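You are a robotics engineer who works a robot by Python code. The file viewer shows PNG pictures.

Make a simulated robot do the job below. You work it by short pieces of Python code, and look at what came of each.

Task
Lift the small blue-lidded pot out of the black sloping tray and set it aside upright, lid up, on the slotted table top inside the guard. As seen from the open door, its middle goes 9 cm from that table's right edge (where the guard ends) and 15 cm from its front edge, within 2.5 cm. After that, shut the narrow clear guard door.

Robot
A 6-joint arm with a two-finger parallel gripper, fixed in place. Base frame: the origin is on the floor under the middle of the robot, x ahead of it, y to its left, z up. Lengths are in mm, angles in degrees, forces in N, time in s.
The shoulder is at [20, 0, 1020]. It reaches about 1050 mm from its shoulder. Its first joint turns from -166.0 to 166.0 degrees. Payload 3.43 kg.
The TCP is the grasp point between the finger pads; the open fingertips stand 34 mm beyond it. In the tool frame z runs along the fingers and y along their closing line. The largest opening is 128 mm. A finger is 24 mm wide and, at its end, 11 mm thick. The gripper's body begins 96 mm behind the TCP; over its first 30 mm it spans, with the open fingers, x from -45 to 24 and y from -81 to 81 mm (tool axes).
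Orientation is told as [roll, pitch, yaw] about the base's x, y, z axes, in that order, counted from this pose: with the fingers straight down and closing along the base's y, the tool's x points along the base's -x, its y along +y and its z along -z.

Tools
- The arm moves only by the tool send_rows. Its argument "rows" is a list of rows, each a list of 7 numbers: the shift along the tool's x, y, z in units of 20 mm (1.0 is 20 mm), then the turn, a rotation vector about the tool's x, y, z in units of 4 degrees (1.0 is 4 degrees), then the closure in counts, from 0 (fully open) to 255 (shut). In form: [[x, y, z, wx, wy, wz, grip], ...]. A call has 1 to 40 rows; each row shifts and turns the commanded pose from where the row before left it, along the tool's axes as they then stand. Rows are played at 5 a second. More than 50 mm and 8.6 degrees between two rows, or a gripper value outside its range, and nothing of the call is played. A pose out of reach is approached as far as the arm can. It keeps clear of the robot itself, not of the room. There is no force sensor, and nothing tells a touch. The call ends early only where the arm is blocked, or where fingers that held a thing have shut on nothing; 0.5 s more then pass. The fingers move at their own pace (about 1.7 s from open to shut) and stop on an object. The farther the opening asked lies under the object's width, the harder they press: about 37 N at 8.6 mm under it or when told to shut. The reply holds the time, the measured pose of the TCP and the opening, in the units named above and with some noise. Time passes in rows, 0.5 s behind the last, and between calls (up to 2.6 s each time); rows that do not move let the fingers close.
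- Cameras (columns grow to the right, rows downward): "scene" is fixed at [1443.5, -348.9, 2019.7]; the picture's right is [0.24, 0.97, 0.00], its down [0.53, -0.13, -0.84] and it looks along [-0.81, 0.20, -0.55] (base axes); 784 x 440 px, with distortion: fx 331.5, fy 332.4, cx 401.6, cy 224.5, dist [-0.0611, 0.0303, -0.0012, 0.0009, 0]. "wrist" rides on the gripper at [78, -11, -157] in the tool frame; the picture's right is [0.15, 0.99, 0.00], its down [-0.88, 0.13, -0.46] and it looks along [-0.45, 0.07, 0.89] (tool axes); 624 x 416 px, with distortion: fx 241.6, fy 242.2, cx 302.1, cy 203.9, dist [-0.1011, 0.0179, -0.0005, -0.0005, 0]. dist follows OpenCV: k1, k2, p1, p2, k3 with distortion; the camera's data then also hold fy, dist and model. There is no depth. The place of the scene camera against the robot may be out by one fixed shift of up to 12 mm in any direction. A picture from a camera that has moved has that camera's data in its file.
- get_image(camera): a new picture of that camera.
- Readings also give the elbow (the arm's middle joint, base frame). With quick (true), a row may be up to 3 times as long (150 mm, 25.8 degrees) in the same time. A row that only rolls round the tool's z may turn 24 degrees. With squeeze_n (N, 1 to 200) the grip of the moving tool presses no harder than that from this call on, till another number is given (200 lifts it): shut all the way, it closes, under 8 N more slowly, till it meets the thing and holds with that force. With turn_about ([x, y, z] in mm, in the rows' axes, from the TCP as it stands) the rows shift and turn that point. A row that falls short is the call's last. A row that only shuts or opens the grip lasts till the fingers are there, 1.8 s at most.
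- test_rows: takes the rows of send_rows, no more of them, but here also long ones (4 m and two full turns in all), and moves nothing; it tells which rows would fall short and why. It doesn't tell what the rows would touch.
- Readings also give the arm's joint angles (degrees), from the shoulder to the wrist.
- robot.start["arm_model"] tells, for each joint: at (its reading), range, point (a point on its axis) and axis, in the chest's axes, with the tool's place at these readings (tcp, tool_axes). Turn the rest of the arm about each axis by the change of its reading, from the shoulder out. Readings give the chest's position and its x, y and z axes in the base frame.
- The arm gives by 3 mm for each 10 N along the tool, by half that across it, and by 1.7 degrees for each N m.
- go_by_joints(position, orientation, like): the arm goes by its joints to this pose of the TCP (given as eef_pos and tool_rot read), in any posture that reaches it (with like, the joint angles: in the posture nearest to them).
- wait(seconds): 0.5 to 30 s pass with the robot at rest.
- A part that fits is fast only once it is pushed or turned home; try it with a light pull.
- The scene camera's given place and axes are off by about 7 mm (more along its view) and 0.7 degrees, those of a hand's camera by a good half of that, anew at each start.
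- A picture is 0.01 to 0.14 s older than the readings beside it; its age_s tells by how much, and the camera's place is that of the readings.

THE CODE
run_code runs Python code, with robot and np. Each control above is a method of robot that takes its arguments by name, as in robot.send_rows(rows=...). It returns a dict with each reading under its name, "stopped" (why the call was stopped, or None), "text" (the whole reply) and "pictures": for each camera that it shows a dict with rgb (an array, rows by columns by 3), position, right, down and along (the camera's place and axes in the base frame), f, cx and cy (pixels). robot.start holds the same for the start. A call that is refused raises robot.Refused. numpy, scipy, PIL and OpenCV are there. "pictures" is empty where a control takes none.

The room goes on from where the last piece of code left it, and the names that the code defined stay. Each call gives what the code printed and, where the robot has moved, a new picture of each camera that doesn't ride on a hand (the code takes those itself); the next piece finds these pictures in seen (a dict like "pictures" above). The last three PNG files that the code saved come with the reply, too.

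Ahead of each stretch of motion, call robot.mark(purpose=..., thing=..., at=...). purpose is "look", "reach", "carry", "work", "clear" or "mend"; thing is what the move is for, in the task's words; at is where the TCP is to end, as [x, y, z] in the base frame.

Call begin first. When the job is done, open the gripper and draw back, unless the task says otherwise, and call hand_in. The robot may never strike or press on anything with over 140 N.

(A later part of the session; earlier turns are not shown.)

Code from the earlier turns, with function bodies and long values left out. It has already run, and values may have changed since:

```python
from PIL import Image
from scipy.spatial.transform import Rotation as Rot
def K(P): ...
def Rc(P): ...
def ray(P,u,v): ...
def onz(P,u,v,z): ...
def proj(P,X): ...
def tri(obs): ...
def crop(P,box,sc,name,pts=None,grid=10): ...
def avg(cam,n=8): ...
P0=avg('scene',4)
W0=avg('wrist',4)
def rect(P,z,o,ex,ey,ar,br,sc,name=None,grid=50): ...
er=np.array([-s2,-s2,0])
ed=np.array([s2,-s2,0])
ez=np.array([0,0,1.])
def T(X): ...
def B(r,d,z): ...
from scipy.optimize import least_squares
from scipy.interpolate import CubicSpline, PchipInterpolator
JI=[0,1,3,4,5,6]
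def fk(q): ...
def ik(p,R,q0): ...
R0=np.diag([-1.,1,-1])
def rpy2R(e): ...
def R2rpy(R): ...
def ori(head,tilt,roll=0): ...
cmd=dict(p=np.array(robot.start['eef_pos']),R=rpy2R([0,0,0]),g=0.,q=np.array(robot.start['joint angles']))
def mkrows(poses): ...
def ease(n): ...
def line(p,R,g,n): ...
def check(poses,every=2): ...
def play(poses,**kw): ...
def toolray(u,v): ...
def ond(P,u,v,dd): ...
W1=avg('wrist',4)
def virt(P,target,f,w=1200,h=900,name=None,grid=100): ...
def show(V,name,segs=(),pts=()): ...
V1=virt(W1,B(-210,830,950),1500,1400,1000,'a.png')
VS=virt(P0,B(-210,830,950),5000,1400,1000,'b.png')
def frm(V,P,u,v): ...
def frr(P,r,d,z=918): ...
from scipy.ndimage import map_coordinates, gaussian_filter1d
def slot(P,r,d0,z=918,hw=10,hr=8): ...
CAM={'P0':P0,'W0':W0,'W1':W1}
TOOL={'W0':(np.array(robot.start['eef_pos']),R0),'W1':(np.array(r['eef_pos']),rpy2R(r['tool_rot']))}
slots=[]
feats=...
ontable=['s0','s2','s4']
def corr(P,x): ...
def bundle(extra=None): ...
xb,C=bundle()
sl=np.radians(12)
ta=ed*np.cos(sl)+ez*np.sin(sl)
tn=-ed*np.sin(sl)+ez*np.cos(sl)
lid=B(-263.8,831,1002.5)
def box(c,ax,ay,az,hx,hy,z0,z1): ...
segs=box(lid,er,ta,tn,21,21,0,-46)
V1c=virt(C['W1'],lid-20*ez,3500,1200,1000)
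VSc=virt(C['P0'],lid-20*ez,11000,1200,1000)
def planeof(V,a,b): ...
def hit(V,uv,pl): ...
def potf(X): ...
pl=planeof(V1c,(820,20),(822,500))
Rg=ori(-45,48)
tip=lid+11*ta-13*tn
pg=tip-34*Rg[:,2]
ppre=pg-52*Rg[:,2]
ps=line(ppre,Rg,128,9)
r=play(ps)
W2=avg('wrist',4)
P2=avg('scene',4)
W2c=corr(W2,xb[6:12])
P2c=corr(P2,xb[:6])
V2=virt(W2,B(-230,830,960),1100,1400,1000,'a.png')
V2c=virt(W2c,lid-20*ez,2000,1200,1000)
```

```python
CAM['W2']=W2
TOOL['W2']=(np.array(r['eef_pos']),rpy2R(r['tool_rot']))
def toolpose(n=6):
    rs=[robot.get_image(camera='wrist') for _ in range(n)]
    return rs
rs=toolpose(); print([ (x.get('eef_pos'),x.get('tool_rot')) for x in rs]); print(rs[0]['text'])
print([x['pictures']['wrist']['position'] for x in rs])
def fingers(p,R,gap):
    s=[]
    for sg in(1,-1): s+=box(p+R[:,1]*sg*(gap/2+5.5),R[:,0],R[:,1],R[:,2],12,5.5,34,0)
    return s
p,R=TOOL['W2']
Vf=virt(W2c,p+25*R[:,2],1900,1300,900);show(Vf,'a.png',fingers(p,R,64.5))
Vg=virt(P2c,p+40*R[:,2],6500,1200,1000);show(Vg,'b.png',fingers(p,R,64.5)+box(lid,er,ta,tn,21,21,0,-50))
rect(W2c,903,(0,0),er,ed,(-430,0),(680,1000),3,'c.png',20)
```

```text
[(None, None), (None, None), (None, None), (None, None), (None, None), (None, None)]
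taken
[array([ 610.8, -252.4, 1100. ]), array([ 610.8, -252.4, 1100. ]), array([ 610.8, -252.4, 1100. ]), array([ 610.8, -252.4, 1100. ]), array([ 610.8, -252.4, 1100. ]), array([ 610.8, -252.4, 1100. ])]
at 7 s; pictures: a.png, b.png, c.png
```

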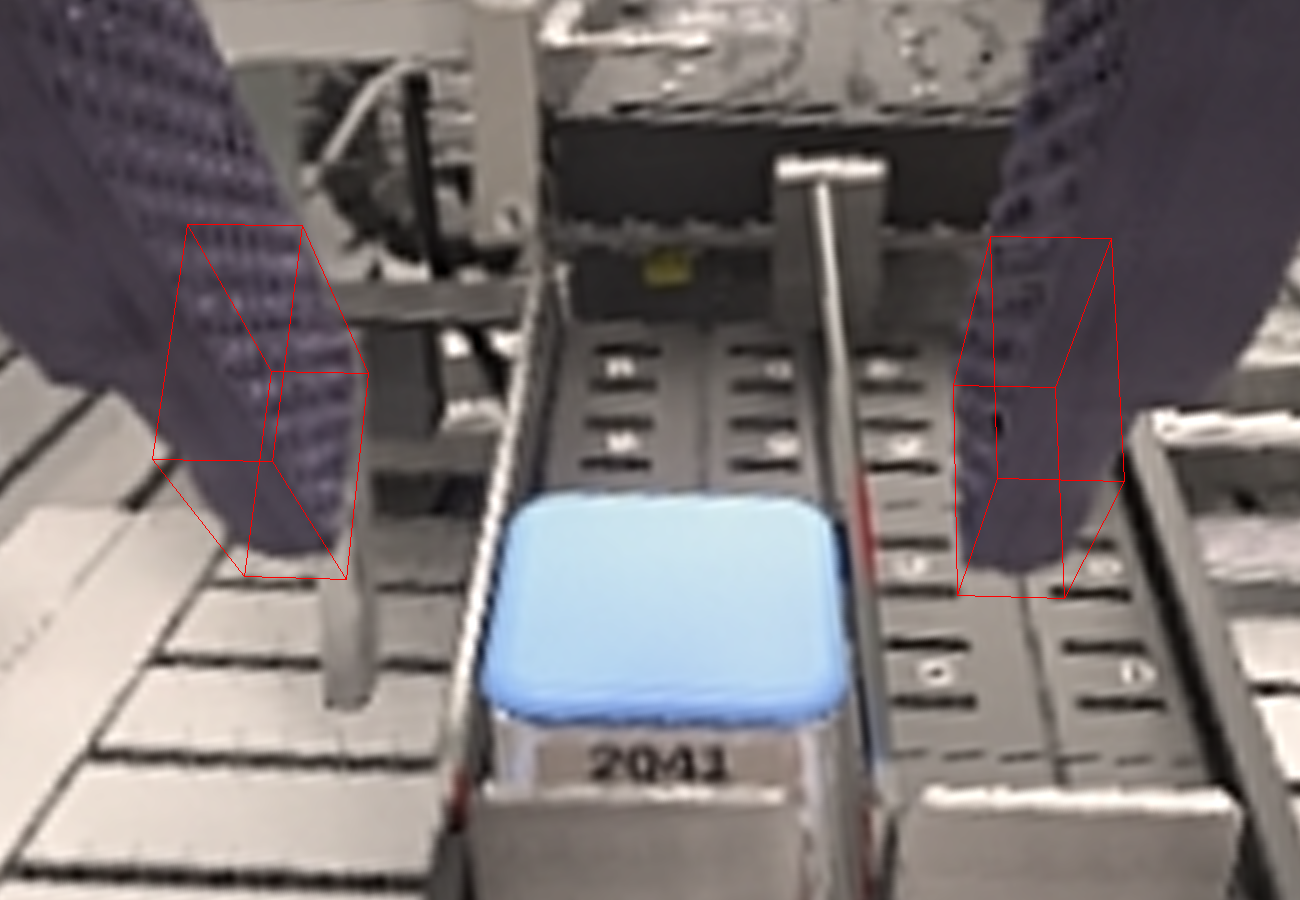

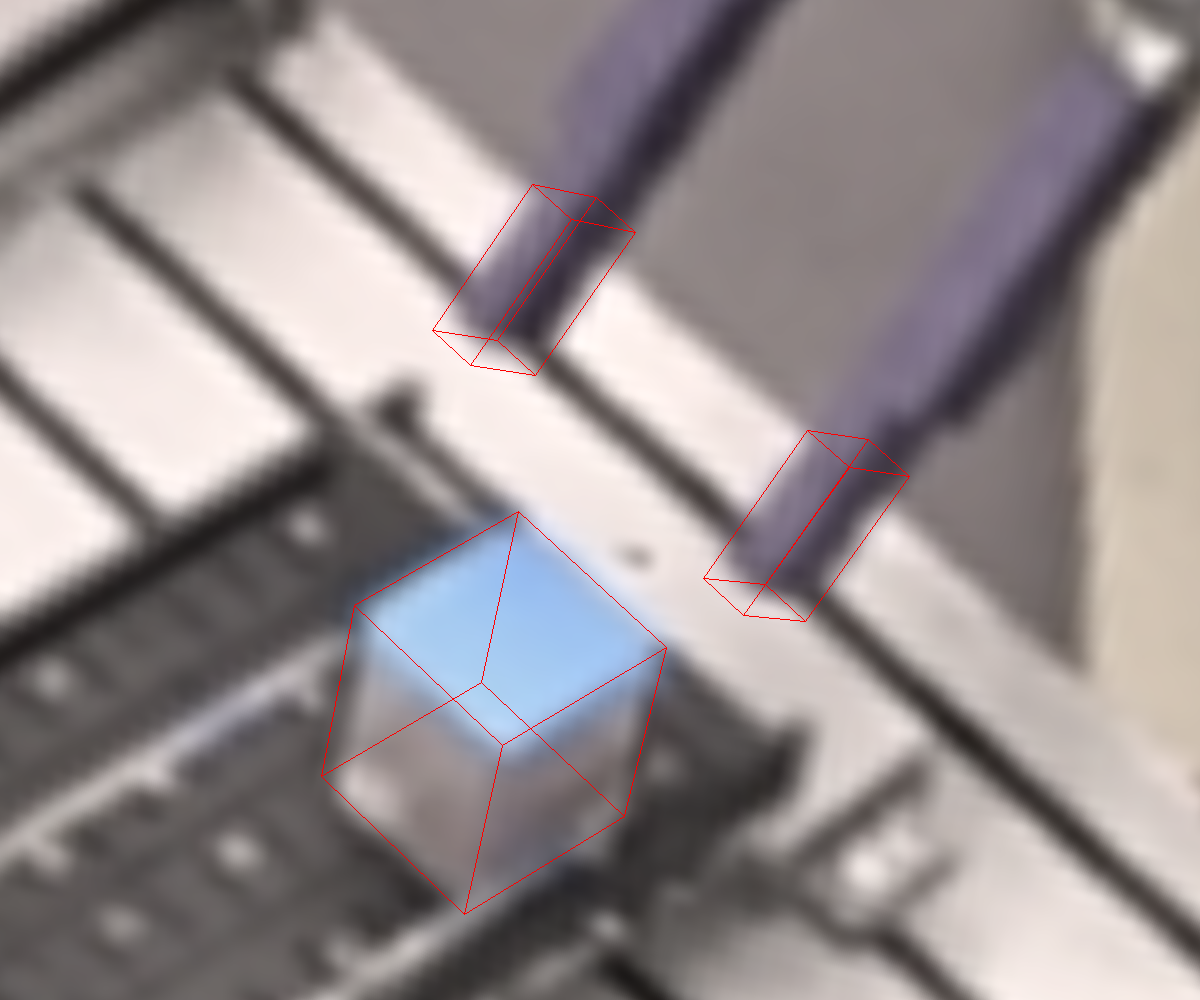

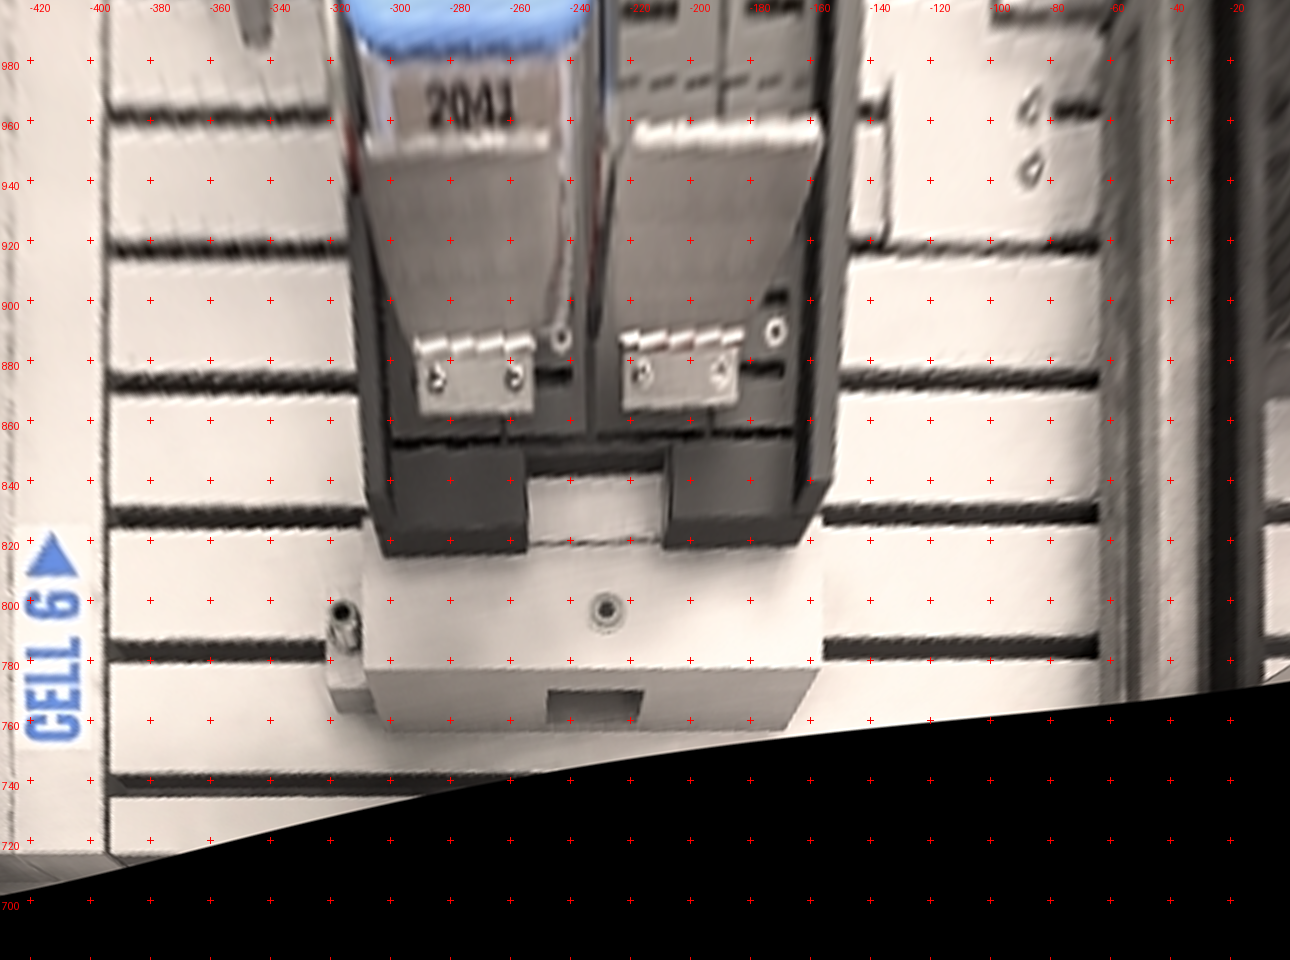

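```python
def raw(Pc,r_,d_,z=903): return tuple(proj(Pc,B(r_,d_,z))[0])
for k,d in enumerate([738,783,828,872,917,962]): slots.append(('W2',k,slot(W2c,-360 if k<5 else -375,d,903)))
for k,d in enumerate([784,829,873]): slots.append(('W2',k+1,slot(W2c,-110,d,903)))
add={'screw':(727,790),'rol0':(868,552),'rol1':(810,379),'rolL3':(598,259),'rolL4':(594,212),'tbar':(618,85),'lid':(542,350),'trayFR':(962,655),'trayFL':(424,708)}
for k,uv in add.items(): feats[k].append(('W2',frm(V2,W2,*uv)))
feats['s0'].append(('W2',raw(W2c,-394,738.5)));feats['s2'].append(('W2',raw(W2c,-394.5,827.5)));feats['s4'].append(('W2',raw(W2c,-394.5,916.5)))
feats['stopRtop']=[('W2',frm(V2,W2,780,449)),('W1',frm(V1,W1,690,433))]
feats['wallRend']=[('W2',frm(V2,W2,812,232)),('W1',frm(V1,W1,738,168))]
del feats['wallRend']
Cold=C
obsL=frm(Vf,W2c,352,472);obsR=frm(Vf,W2c,958,488)
sR=frm(Vg,P2c,540,278);sL=frm(Vg,P2c,812,525)
p2,R2=TOOL['W2']
def extra(x,C):
    return [(proj(C['W2'],p2+R2@[0,32.25,33])[0]-obsL)/[.6,1.5],(proj(C['W2'],p2+R2@[0,-32.25,33])[0]-obsR)/[.6,1.5],
            (proj(C['P0'],p2+R2@[0,37.75,17])[0]-sL)/.7,(proj(C['P0'],p2+R2@[0,-37.75,17])[0]-sR)/.7]
xb_old=xb
xb,C=bundle(extra)
names=list(feats);F={n:xb[16+3*i:19+3*i] for i,n in enumerate(names)}
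lid=F['lid']
def plane2(c,V,Pv,a,b): return planeof(C[c],frm(V,Pv,*a),frm(V,Pv,*b))
pl=plane2('W2',Vf,W2c,(824,200),(875,740))
print('mid rod',[potf(hit(C['P0'],frm(VS,P0,*uv),pl)) for uv in[(320,712),(450,643),(560,584),(700,510)]])
print('tbar',potf(F['tbar']),'stop',potf(F['stopRtop']),'rollers',[potf(F[k]) for k in('rol0','rol1','rol2','rol3','rolL3','rolL4')],'FR',potf(F['trayFR']))
pl=plane2('W2',V2,W2,(972,650),(835,290))
print('right wall',[T(hit(C['P0'],frm(VS,P0,*uv),pl)) for uv in[(120,645),(420,478),(720,322)]])
print('table corner',T(onz(C['W1'],*raw(Cold['W1'],-37,714),xb[12])),T(onz(C['W1'],*raw(Cold['W1'],-127,713.5),xb[12])),'post',T(onz(C['W1'],*raw(Cold['W1'],-66,716),xb[12])))
```

```text
scene [1.59, -1.07, -17.51, -0.51, -0.32, 0.07] wrist [-0.59, 1.33, 3.67, -0.34, -0.02, 0.19] table [901.43, 739.95, 45.2, -0.14] sd [1.33, 0.93, 0.17, 0.14] cost 15.205506175863018 193
screw [-231.4  773.4  929.1] [1.2 1.4 1.9]
rol0 [-190.5  827.1  948.6] [1.2 1.8 1.7]
rol1 [-192.7  892.8  963. ] [1.3 1.8 1.5]
rol2 [-194.7  922.9  969.9] [1.6 1.9 1.8]
rol3 [-195.   961.1  977.5] [1.6 2.  1.8]
rolL3 [-249.6  959.8  977.5] [1.6 1.7 1.4]
rolL4 [-250.4  988.1  984.2] [1.6 1.8 1.4]
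tbar [-240.1  999.9 1022.8] [1.6 1.8 1.3]
lid [-264.2  835.4 1001.8] [1.6 1.5 1.3]
s0 [-395.9  741.3  901.3] [1.4 0.9 1.5]
s2 [-396.3  831.4  901.5] [1.7 1.  1.5]
s4 [-396.1  921.7  901.6] [1.8 1.3 1.5]
estop [ 98.1 749.2 974.5] [0.8 1.9 1.7]
green [183.8 750.1 941.3] [1.  2.1 1.9]
trayFR [-179.2  788.   948.2] [1.  1.8 1.7]
trayFL [-291.8  785.3  947.3] [1.6 1.2 1.7]
stopRtop [-214.   821.4  981.8] [5.4 7.3 5.1]
mid rod [array([ 23.6, 148.2, -19.7]), array([ 24.3, 109.3, -19.3]), array([ 24.9,  75.5, -18.6]), array([ 25.7,  30.9, -18.3])]
tbar [ 24.1 165.2 -13.7] stop [ 50.2 -17.9 -16.7] rollers [array([ 73.8, -19.2, -50.3]), array([ 71.5,  48.1, -49.9]), array([ 69.5,  78.9, -49.4]), array([ 69.2, 117.9, -49.9]), array([ 14.6, 116.6, -49.6]), array([ 13.8, 145.7, -49. ])] FR [ 85.  -57.6 -42.6]
right wall [array([-170.9, 1000.1,  969.8]), array([-179.2,  913.5,  974.9]), array([-181. ,  818.9,  963.3])]
table corner [-36.5 716.3 901.4] [-126.8  716.2  901.4] post [-65.5 718.4 901.4]
at 7 s; pictures: none, as the robot has not moved
```

```python
zt=xb[12]
tip=lid+6.5*ta-7.5*tn; pg=tip-34*Rg[:,2]
off=0.6*(p2-cmd['p']); pg_c=pg-off
print(T(pg),T(pg_c))
robot.mark(purpose='reach',thing='small blue-lidded pot',at=[float(x) for x in pg])
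ps=line(pg_c,Rg,140,7); ps+=[(pg_c,Rg,255)]
r=play(ps,squeeze_n=20)
W3=avg('wrist',4);P3=avg('scene',4)
W3c=corr(W3,xb[6:12]);P3c=corr(P3,xb[:6])
p3,R3=np.array(r['eef_pos']),rpy2R(r['tool_rot'])
V3=virt(W3c,lid-15*ez,1700,1300,900);show(V3,'a.png',box(lid,er,ta,tn,21,21,0,-50))
Vg3=virt(P3c,lid,6500,1200,1000);show(Vg3,'b.png')
```

```text
[-264.2  818.1 1018.5] [-263.7  818.8 1017.8]
t: 9.8
eef_pos: [766.9, -392.9, 1018.5]
tool_rot: [-0.1, -47.9, -44.9]
finger_gap: 43.2
joint angles: [23.0, 38.7, 0.0, 73.8, -37.9, 26.9, 49.9]
elbow: [278.6, -110.5, 1305.0]
joints allow a turn about the tool's z of: [120.0, -220.0]
chest position: [0.7, 0.1, 1018.4]
chest axes: [[1.0, 0.0, -0.0005], [0.0, 1.0, 0.0], [0.0005, 0.0, 1.0]]
stopped None err [ 1.4 -0.4  0.7] [0.  0.1 0. ] T [-264.5  820.1 1018.5]
at 10 s; pictures: scene, a.png, b.png
```

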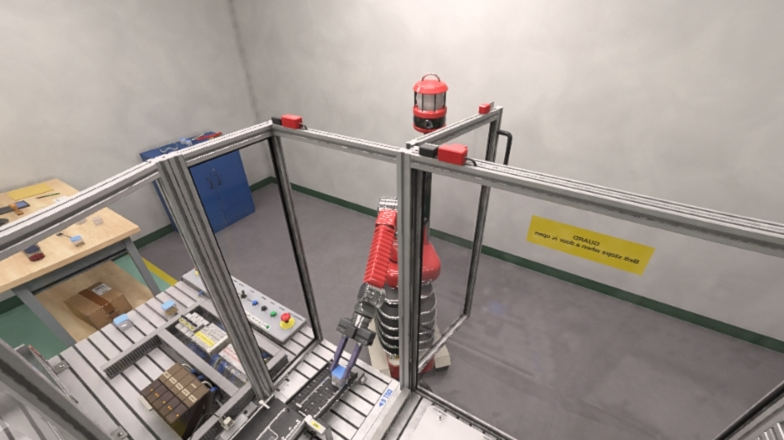

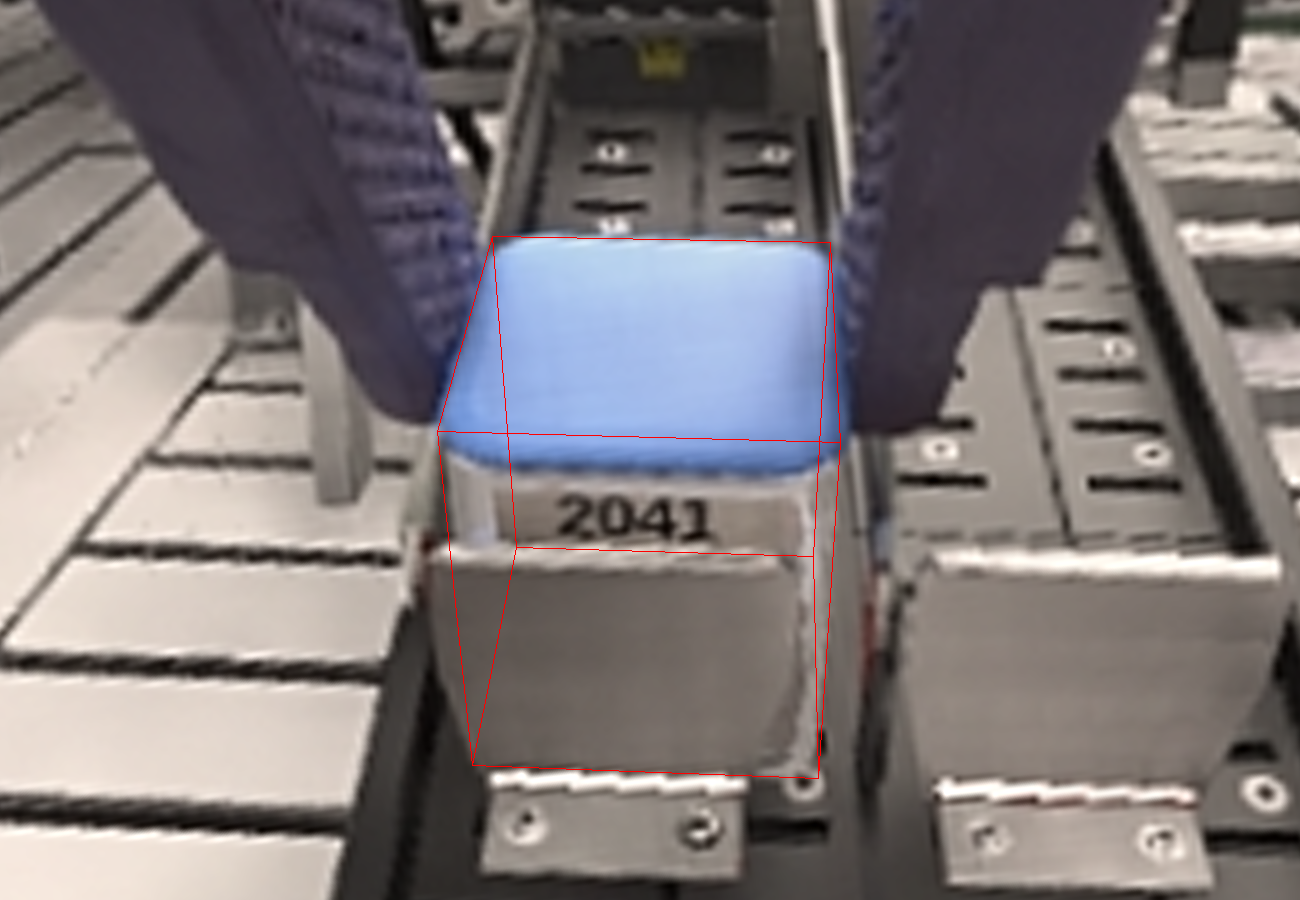

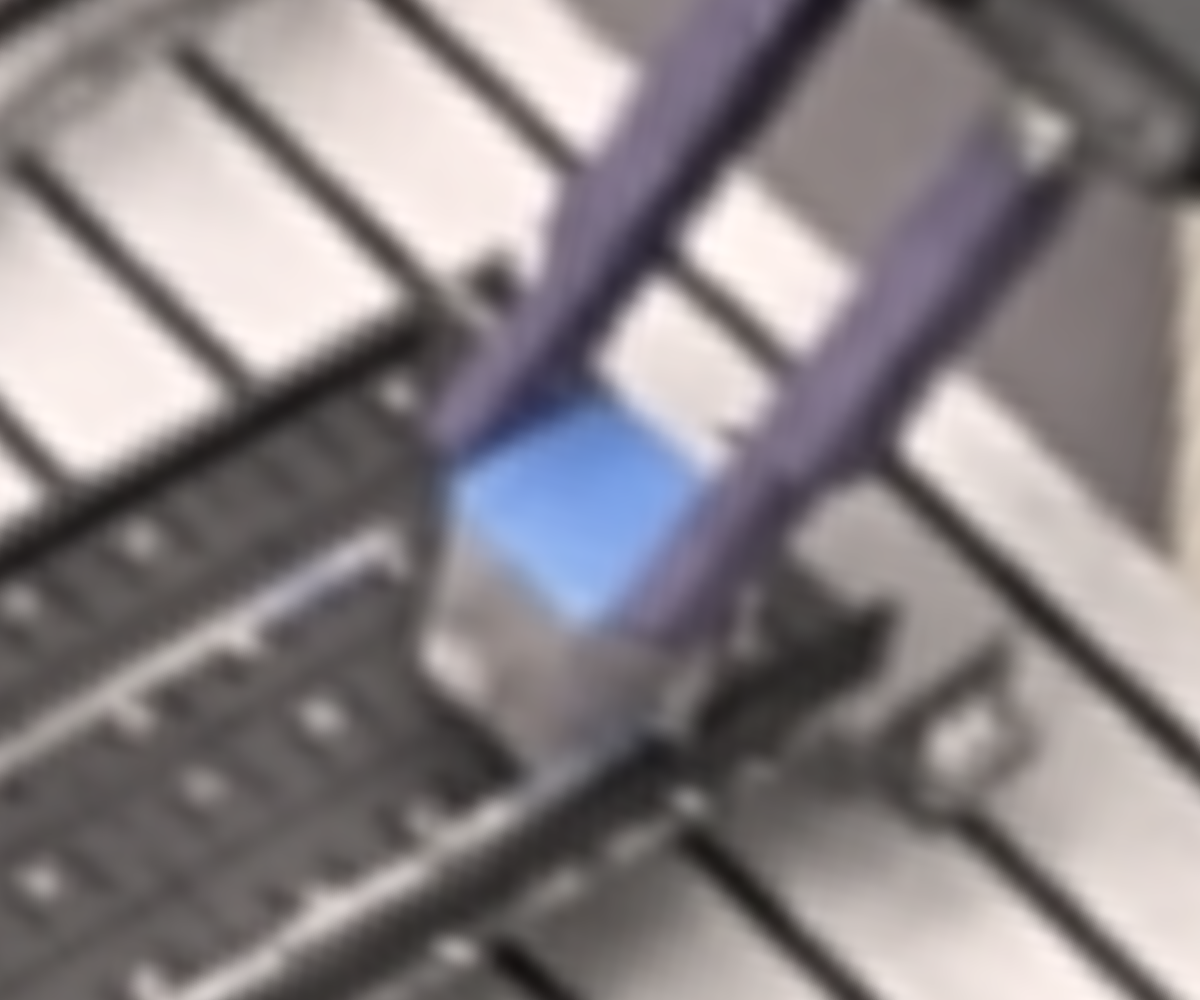

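```python
bot_t=Rg.T@(lid-50*tn-cmd['p'])   # pot bottom from the commanded TCP
potax=Rg.T@np.array([er,ta,tn]).T
def grid3(xs,ys,zs): return np.array(np.meshgrid(xs,ys,zs)).reshape(3,-1).T
L=np.linspace
def hand(gap):
    h=gap/2
    f=np.vstack([grid3(L(-12,12,5),[-h-11,-h,h,h+11],L(-8,34,12)),grid3(L(-12,12,5),[-h-18,-h,h,h+18],L(-96,-8,16))])
    b=grid3(L(-45,24,6),L(-68,68,9),L(-142,-96,5))
    w=np.array([[48*np.cos(a),48*np.sin(a),z] for a in L(0,6.28,16) for z in L(-300,-140,9)])
    c=grid3(L(50,103,3),L(-45,25,3),L(-185,-140,3))
    return dict(f=f,b=b,w=w,c=c)
potpts=bot_t+grid3(L(-21.5,21.5,5),L(-21.5,21.5,5),L(0,50,6))@potax.T
def dbox(X,lo,hi):
    q=np.maximum(np.array(lo)-X,X-np.array(hi)); return np.linalg.norm(np.maximum(q,0),axis=1)+np.minimum(q.max(1),0)
MT=np.array([er,ed,ez]).T; MP=np.array([er,ta,tn]).T
def clear(p,R,gap,pot=True):
    out={};H=hand(gap)
    if pot:H['pot']=potpts
    for k,v in H.items():
        X=p+v@R.T;Xt=X@MT;Xp=(X-lid)@MP
        ds=dict(pane=dbox(Xt,[-59,716,900],[-45,1100,1770]).min(),post=dbox(Xt,[-66,716,900],[-45,740,1770]).min(),rail=dbox(Xt,[-66,716,900],[-45,1100,925]).min(),
          wall=dbox(Xp,[-35,-60,-90],[88,200,-35]).min(),rod=dbox(Xp,[22,-25,-50],[28,170,-16]).min(),stop=dbox(Xp,[-28,-26,-50],[75,-22,-14]).min(),block=dbox(Xt,[-303,757,900],[-168,800,930]).min())
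        m=min(ds,key=ds.get);out[k]=(m,round(ds[m]))
    return out
def potpose(b,head,tilt):
    R=ori(head,tilt);return B(*b)-R@bot_t,R
for psi in(20,30,35,40,45,50):
    p,R=potpose((-122,863,zt),-45-psi,35.8);q,e=ik(p,R,cmd['q']);print(psi,clear(p,R,56),q[JI],round(e,1))
b0=T(lid-50*tn);print(b0)
```

```text
20 {'f': ('wall', 2), 'b': ('pane', 10), 'w': ('post', 47), 'c': ('post', 59), 'pot': ('wall', 27)} [ 32.   47.9  59.7 -27.   44.6  47.8] 0.0
30 {'f': ('wall', 1), 'b': ('pane', 20), 'w': ('post', 63), 'c': ('post', 84), 'pot': ('wall', 25)} [ 30.3  51.3  53.4 -31.3  52.6  59.1] 0.0
35 {'f': ('wall', 1), 'b': ('pane', 25), 'w': ('post', 72), 'c': ('stop', 86), 'pot': ('wall', 24)} [ 29.5  53.6  49.2 -32.5  57.1  63.6] 0.0
40 {'f': ('wall', 2), 'b': ('pane', 31), 'w': ('pane', 79), 'c': ('stop', 78), 'pot': ('wall', 24)} [ 28.9  56.3  44.1 -33.3  62.1  67.5] 0.0
45 {'f': ('wall', 1), 'b': ('pane', 37), 'w': ('stop', 81), 'c': ('stop', 71), 'pot': ('wall', 24)} [ 28.3  59.8  37.6 -33.8  67.7  70.6] 0.0
50 {'f': ('wall', 2), 'b': ('rod', 43), 'w': ('stop', 78), 'c': ('stop', 62), 'pot': ('wall', 24)} [ 27.9  64.7  28.1 -34.   74.5  72.7] 0.0
[-264.2  845.8  952.9]
at 10 s; pictures: none, as the robot has not moved
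```

```python
def wl(h,rr): return [lid+rr*er+f*ta+h*tn for f in L(-58,170,6)]
segs=[wl(-42.5,87.5),wl(-42.5,82)]
Va=virt(C['W2'],B(-180,850,955),1500,1000,900);show(Va,'a.png',segs)
Vb=virt(C['P0'],B(-185,870,955),6500,1300,900);show(Vb,'b.png',segs)
# finger step
for uv,y in[((107,392),43.2),((40,372),None),((1140,415),-43.2),((1200,405),None)]:
    o,d=ray(C['W2'],*frm(Vf,W2c,*uv));o=R2.T@(o-p2);d=R2.T@d
    print(uv,o+d*(10-o[0])/d[0],o+d*(12-o[0])/d[0],o+d*(7-o[0])/d[0])
for uv in[(915,437),(965,425)]:
    o,d=ray(C['P0'],*frm(Vg,P2c,*uv));o=R2.T@(o-p2);d=R2.T@d
    print(uv,o+d*(10-o[0])/d[0])
```

```text
(107, 392) [ 10.   44.1 -10.7] [ 12.   42.3 -15.2] [ 7.  46.7 -3.8]
(40, 372) [ 10.   48.5 -14.6] [ 12.   46.6 -19. ] [ 7.  51.3 -7.9]
(1140, 415) [ 10.  -42.8  -9.6] [ 12.  -41.8 -14.2] [  7.  -44.2  -2.7]
(1200, 405) [ 10.  -47.2 -11.9] [ 12.  -46.  -16.4] [  7.  -48.8  -5.1]
(915, 437) [10.  40.4 -2.8]
(965, 425) [ 10.   47.3 -10.8]
at 10 s; pictures: a.png, b.png
```

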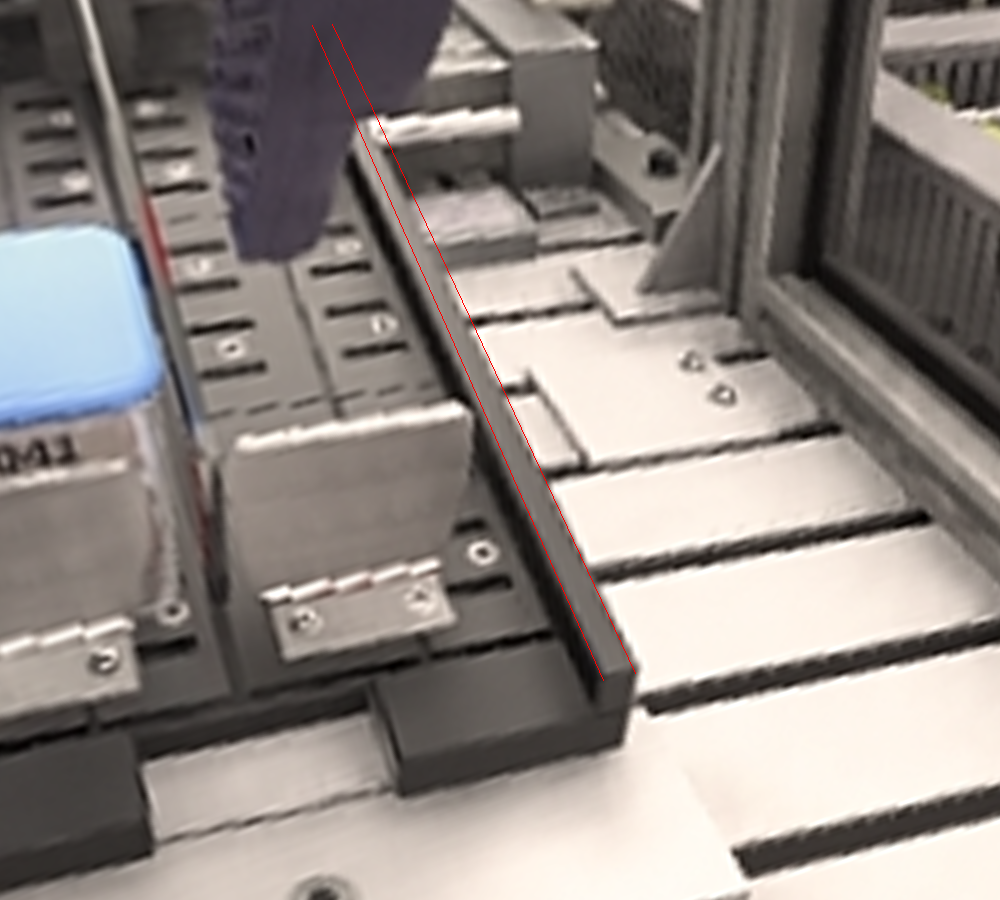

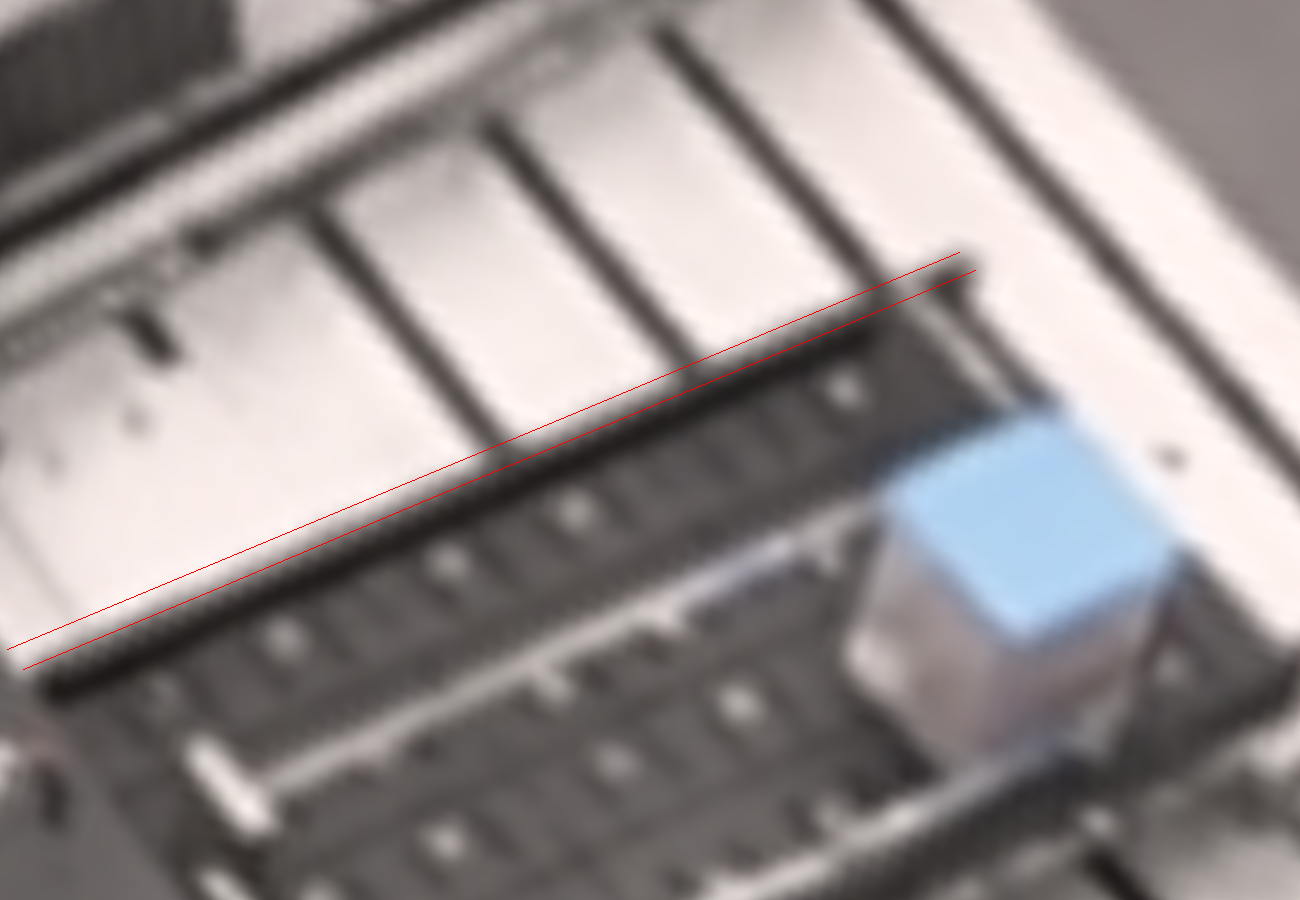

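```python
def hand(gap):
    h=gap/2
    f=np.vstack([grid3(L(-12,12,5),[-h-11,-h,h,h+11],L(-8,34,15)),grid3(L(-12,12,5),[-h-16.5,-h,h,h+16.5],L(-96,-8,30))])
    b=grid3(L(-45,24,6),L(-68,68,9),L(-142,-96,5))
    w=np.array([[48*np.cos(a),48*np.sin(a),z] for a in L(0,6.28,16) for z in L(-300,-140,9)])
    c=grid3(L(50,103,3),L(-45,25,3),L(-185,-140,3))
    return dict(f=f,b=b,w=w,c=c)
def clear(p,R,gap,pot=True):
    out={};H=hand(gap)
    if pot:H['pot']=potpts
    for k,v in H.items():
        X=p+v@R.T;Xt=X@MT;Xp=(X-lid)@MP
        ds=dict(pane=dbox(Xt,[-59,716,900],[-45,1100,1770]).min(),post=dbox(Xt,[-66,716,900],[-45,740,1770]).min(),rail=dbox(Xt,[-66,716,900],[-45,1100,925]).min(),
          wall=dbox(Xp,[-35,-60,-90],[87,200,-42]).min(),rod=dbox(Xp,[22,-25,-50],[28,170,-16]).min(),stop=dbox(Xp,[-28,-26,-50],[73,-21,-14]).min(),block=dbox(Xt,[-303,757,900],[-168,800,930]).min())
        m=min(ds,key=ds.get);out[k]=(m,round(ds[m]))
    return out
for psi in(20,25,30,35,40):
  for rr,dd in[(-122,866),(-118,866)]:
    p,R=potpose((rr,dd,zt),-45-psi,35.8);q,e=ik(p,R,cmd['q']);print(psi,rr,clear(p,R,53),q[JI],round(e,1))
def spline(keys,times,n):
    f=PchipInterpolator(times,np.array(keys,float)); t=np.arange(1,n+1)/n
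    s=t-np.sin(2*np.pi*t)/(2*np.pi)*0.8
    return f(s*times[-1])
keys=[[*b0,-45,48],[-264.2,845.8,990,-45,48],[-245,848,1016,-50,45],[-185,857,1018,-66,39],[-128,864,1000,-77,36],[-119,866,965,-79,35.8],[-119,866,921,-79,35.8]]
ks=spline(keys,[0,1,2,3.2,4.4,5.4,6.4],20)
ps=[(*potpose(k[:3],k[3],k[4]),255) for k in ks]
for k,pp in zip(ks,ps): print(k,clear(pp[0],pp[1],43.2))
check(ps,4);print(robot.test_rows(rows=mkrows(ps))['text'])
```

```text
20 -122 {'f': ('wall', 9), 'b': ('pane', 10), 'w': ('post', 48), 'c': ('post', 59), 'pot': ('wall', 28)} [ 32.   48.4  58.7 -26.8  44.9  47.4] 0.0
20 -118 {'f': ('wall', 12), 'b': ('pane', 6), 'w': ('post', 44), 'c': ('post', 55), 'pot': ('rail', 24)} [ 32.3  48.2  59.  -26.7  44.7  47.2] 0.0
25 -122 {'f': ('wall', 8), 'b': ('pane', 15), 'w': ('post', 56), 'c': ('post', 72), 'pot': ('wall', 27)} [ 31.1  50.   55.8 -29.2  48.8  53.4] 0.0
25 -118 {'f': ('wall', 11), 'b': ('pane', 11), 'w': ('post', 52), 'c': ('post', 68), 'pot': ('rail', 23)} [ 31.4  49.8  56.2 -29.2  48.5  53.2] 0.0
30 -122 {'f': ('wall', 7), 'b': ('pane', 20), 'w': ('post', 64), 'c': ('post', 84), 'pot': ('wall', 26)} [ 30.3  51.9  52.3 -31.   53.   58.6] 0.0
30 -118 {'f': ('wall', 10), 'b': ('pane', 16), 'w': ('pane', 60), 'c': ('post', 80), 'pot': ('rail', 23)} [ 30.6  51.7  52.7 -31.   52.7  58.5] 0.0
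35 -122 {'f': ('wall', 6), 'b': ('pane', 25), 'w': ('pane', 72), 'c': ('stop', 83), 'pot': ('wall', 25)} [ 29.6  54.3  48.  -32.3  57.6  63.2] 0.0
35 -118 {'f': ('wall', 10), 'b': ('pane', 21), 'w': ('pane', 68), 'c': ('stop', 83), 'pot': ('rail', 22)} [ 29.9  54.   48.4 -32.3  57.3  63. ] 0.0
40 -122 {'f': ('wall', 6), 'b': ('pane', 31), 'w': ('pane', 79), 'c': ('stop', 76), 'pot': ('wall', 25)} [ 29.   57.1  42.6 -33.1  62.7  67. ] 0.0
40 -118 {'f': ('wall', 10), 'b': ('pane', 27), 'w': ('pane', 75), 'c': ('stop', 76), 'pot': ('rail', 22)} [ 29.2  56.8  43.2 -33.1  62.3  66.9] 0.0
[-264.2  845.8  955.8  -45.    48. ] {'f': ('rod', 3), 'b': ('stop', 117), 'w': ('post', 150), 'c': ('block', 155), 'pot': ('wall', -5)}
[-264.2  845.8  959.6  -45.    48. ] {'f': ('rod', 7), 'b': ('stop', 120), 'w': ('post', 150), 'c': ('post', 157), 'pot': ('wall', -1)}
[-264.2  845.8  965.3  -45.    48. ] {'f': ('rod', 13), 'b': ('stop', 124), 'w': ('post', 150), 'c': ('post', 157), 'pot': ('rod', 0)}
[-264.2  845.8  973.1  -45.    48. ] {'f': ('rod', 20), 'b': ('post', 130), 'w': ('post', 150), 'c': ('post', 157), 'pot': ('rod', 0)}
[-264.2  845.8  983.1  -45.    48. ] {'f': ('rod', 30), 'b': ('post', 130), 'w': ('post', 150), 'c': ('post', 157), 'pot': ('rod', 0)}
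[-263.6  845.9  994.7  -45.2   47.9] {'f': ('rod', 41), 'b': ('post', 129), 'w': ('post', 150), 'c': ('post', 156), 'pot': ('rod', 7)}
[-256.2  846.7 1008.8  -47.1   46.7] {'f': ('rod', 55), 'b': ('post', 125), 'w': ('post', 146), 'c': ('post', 154), 'pot': ('rod', 20)}
[-242.5  848.3 1016.3  -50.7   44.7] {'f': ('rod', 64), 'b': ('post', 118), 'w': ('post', 140), 'c': ('post', 150), 'pot': ('rod', 26)}
[-216.6  852.3 1017.5  -57.9   41.8] {'f': ('rod', 61), 'b': ('pane', 102), 'w': ('post', 128), 'c': ('post', 141), 'pot': ('rod', 25)}
[-185.  857. 1018.  -66.   39.] {'f': ('rod', 63), 'b': ('pane', 77), 'w': ('post', 110), 'c': ('post', 128), 'pot': ('rod', 37)}
[-153.   860.9 1012.7  -72.4   37.1] {'f': ('pane', 57), 'b': ('pane', 50), 'w': ('post', 89), 'c': ('post', 110), 'pot': ('wall', 44)}
[-129.5  863.7 1001.7  -76.7   36. ] {'f': ('pane', 34), 'b': ('pane', 30), 'w': ('post', 73), 'c': ('post', 96), 'pot': ('pane', 41)}
[-122.5  865.2  987.7  -78.2   35.9] {'f': ('pane', 27), 'b': ('pane', 24), 'w': ('pane', 70), 'c': ('post', 93), 'pot': ('pane', 34)}
[-119.2  865.9  970.7  -78.9   35.8] {'f': ('pane', 23), 'b': ('pane', 22), 'w': ('pane', 67), 'c': ('post', 91), 'pot': ('wall', 29)}
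[-119.   866.   956.4  -79.    35.8] {'f': ('pane', 23), 'b': ('pane', 21), 'w': ('pane', 67), 'c': ('post', 91), 'pot': ('wall', 28)}
[-119.   866.   944.4  -79.    35.8] {'f': ('pane', 23), 'b': ('pane', 21), 'w': ('pane', 67), 'c': ('post', 91), 'pot': ('wall', 28)}
[-119.   866.   935.2  -79.    35.8] {'f': ('pane', 23), 'b': ('pane', 21), 'w': ('pane', 67), 'c': ('post', 91), 'pot': ('rail', 25)}
[-119.   866.   928.7  -79.    35.8] {'f': ('pane', 23), 'b': ('pane', 21), 'w': ('pane', 67), 'c': ('post', 91), 'pot': ('rail', 23)}
[-119.   866.   924.3  -79.    35.8] {'f': ('pane', 23), 'b': ('pane', 21), 'w': ('pane', 67), 'c': ('post', 91), 'pot': ('rail', 23)}
[-119.   866.   921.   -79.    35.8] {'f': ('pane', 23), 'b': ('pane', 21), 'w': ('pane', 67), 'c': ('post', 91), 'pot': ('rail', 23)}
0 tcp [-263.7  818.8 1020.7] q [ 23.   38.7  73.9 -38.2  26.7  50.2] e 0.0 wr [-263.7  632.3 1188.7] el [-119.2  274.1 1305.9]
4 tcp [-263.7  818.8 1048.1] q [ 23.   37.5  71.9 -34.7  29.3  46.2] e 0.0 wr [-263.7  632.2 1216. ] el [-117.   268.6 1311.6]
8 tcp [-220.6  832.8 1085. ] q [ 24.6  42.   56.2 -29.   48.9  46.1] e 0.0 wr [-257.9  669.8 1272.2] el [-117.4  291.8 1289.4]
12 tcp [-129.1  854.2 1056.9] q [ 29.8  52.5  38.9 -28.7  65.9  55.1] e 0.0 wr [-209.7  731.2 1260.3] el [-103.8  342.8 1230.5]
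16 tcp [-125.7  855.2 1004.4] q [ 29.9  52.9  45.8 -30.7  60.   59.6] e 0.0 wr [-207.8  733.5 1208. ] el [-103.1  344.3 1228.6]
19 tcp [-125.7  855.2  990.2] q [ 29.9  53.1  47.3 -31.3  58.4  60.7] e 0.0 wr [-207.8  733.5 1193.8] el [-103.3  345.1 1227.2]
max step 32.38393005595397 8.57801606281819
every row is in reach
at 10 s; pictures: scene
```

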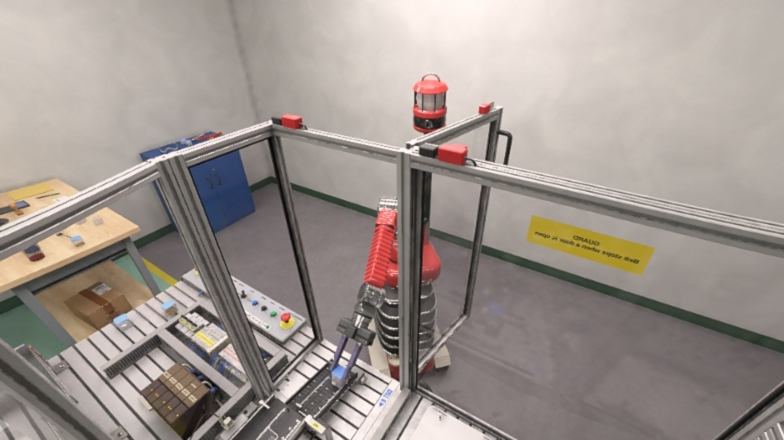

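```python
keys[1]=[-264.8,845.8,990,-45,48]
ks=spline(keys,[0,1,2,3.2,4.4,5.4,6.4],24)
ps=[(*potpose(k[:3],k[3],k[4]),255) for k in ks]
robot.mark(purpose='carry',thing='small blue-lidded pot',at=[float(x) for x in potpose((-119,866,zt),-79,35.8)[0]])
r=play(ps)
W4=avg('wrist',4);P4=avg('scene',4)
W4c=corr(W4,xb[6:12]);P4c=corr(P4,xb[:6])
p4,R4=np.array(r['eef_pos']),rpy2R(r['tool_rot'])
lid_t=R3.T@(lid-p3);ax=R4@R3.T@MP
bx=box(p4+R4@lid_t,*ax.T,21,21,0,-50)
V4=virt(W4c,B(-119,866,940),1200,1300,1000);show(V4,'a.png',bx)
Vg4=virt(P4c,B(-139,846,990),3500,1300,1000);show(Vg4,'b.png',bx)
im=np.hstack([W3['rgb'][100:240,230:380][::-1,::-1],W4['rgb'][100:240,230:380][::-1,::-1]]);Image.fromarray(im).resize((1500,700),Image.BICUBIC).save('c.png')
print(T(p4+R4@lid_t-50*ax[:,2]),ax[:,2]*57.3)
```

```text
t: 15.0
eef_pos: [694.0, -515.3, 991.1]
tool_rot: [0.2, -35.9, -79.0]
finger_gap: 43.2
joint angles: [30.0, 52.6, 0.0, 47.8, -31.3, 58.1, 60.7]
elbow: [313.9, -171.1, 1229.5]
joints allow a turn about the tool's z of: [110.0, -230.0]
chest position: [0.7, 0.1, 1018.4]
chest axes: [[1.0, 0.0, -0.0005], [0.0, 1.0, 0.0], [0.0005, 0.0, 1.0]]
stopped None err [0.4 0.5 0.9] [-0.1 -0.2  0.1] T [-126.4  855.1  991.1]
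[-119.9  864.7  921.6] [-0.2 -0.  57.3]
at 15 s; pictures: scene, a.png, b.png, c.png
```

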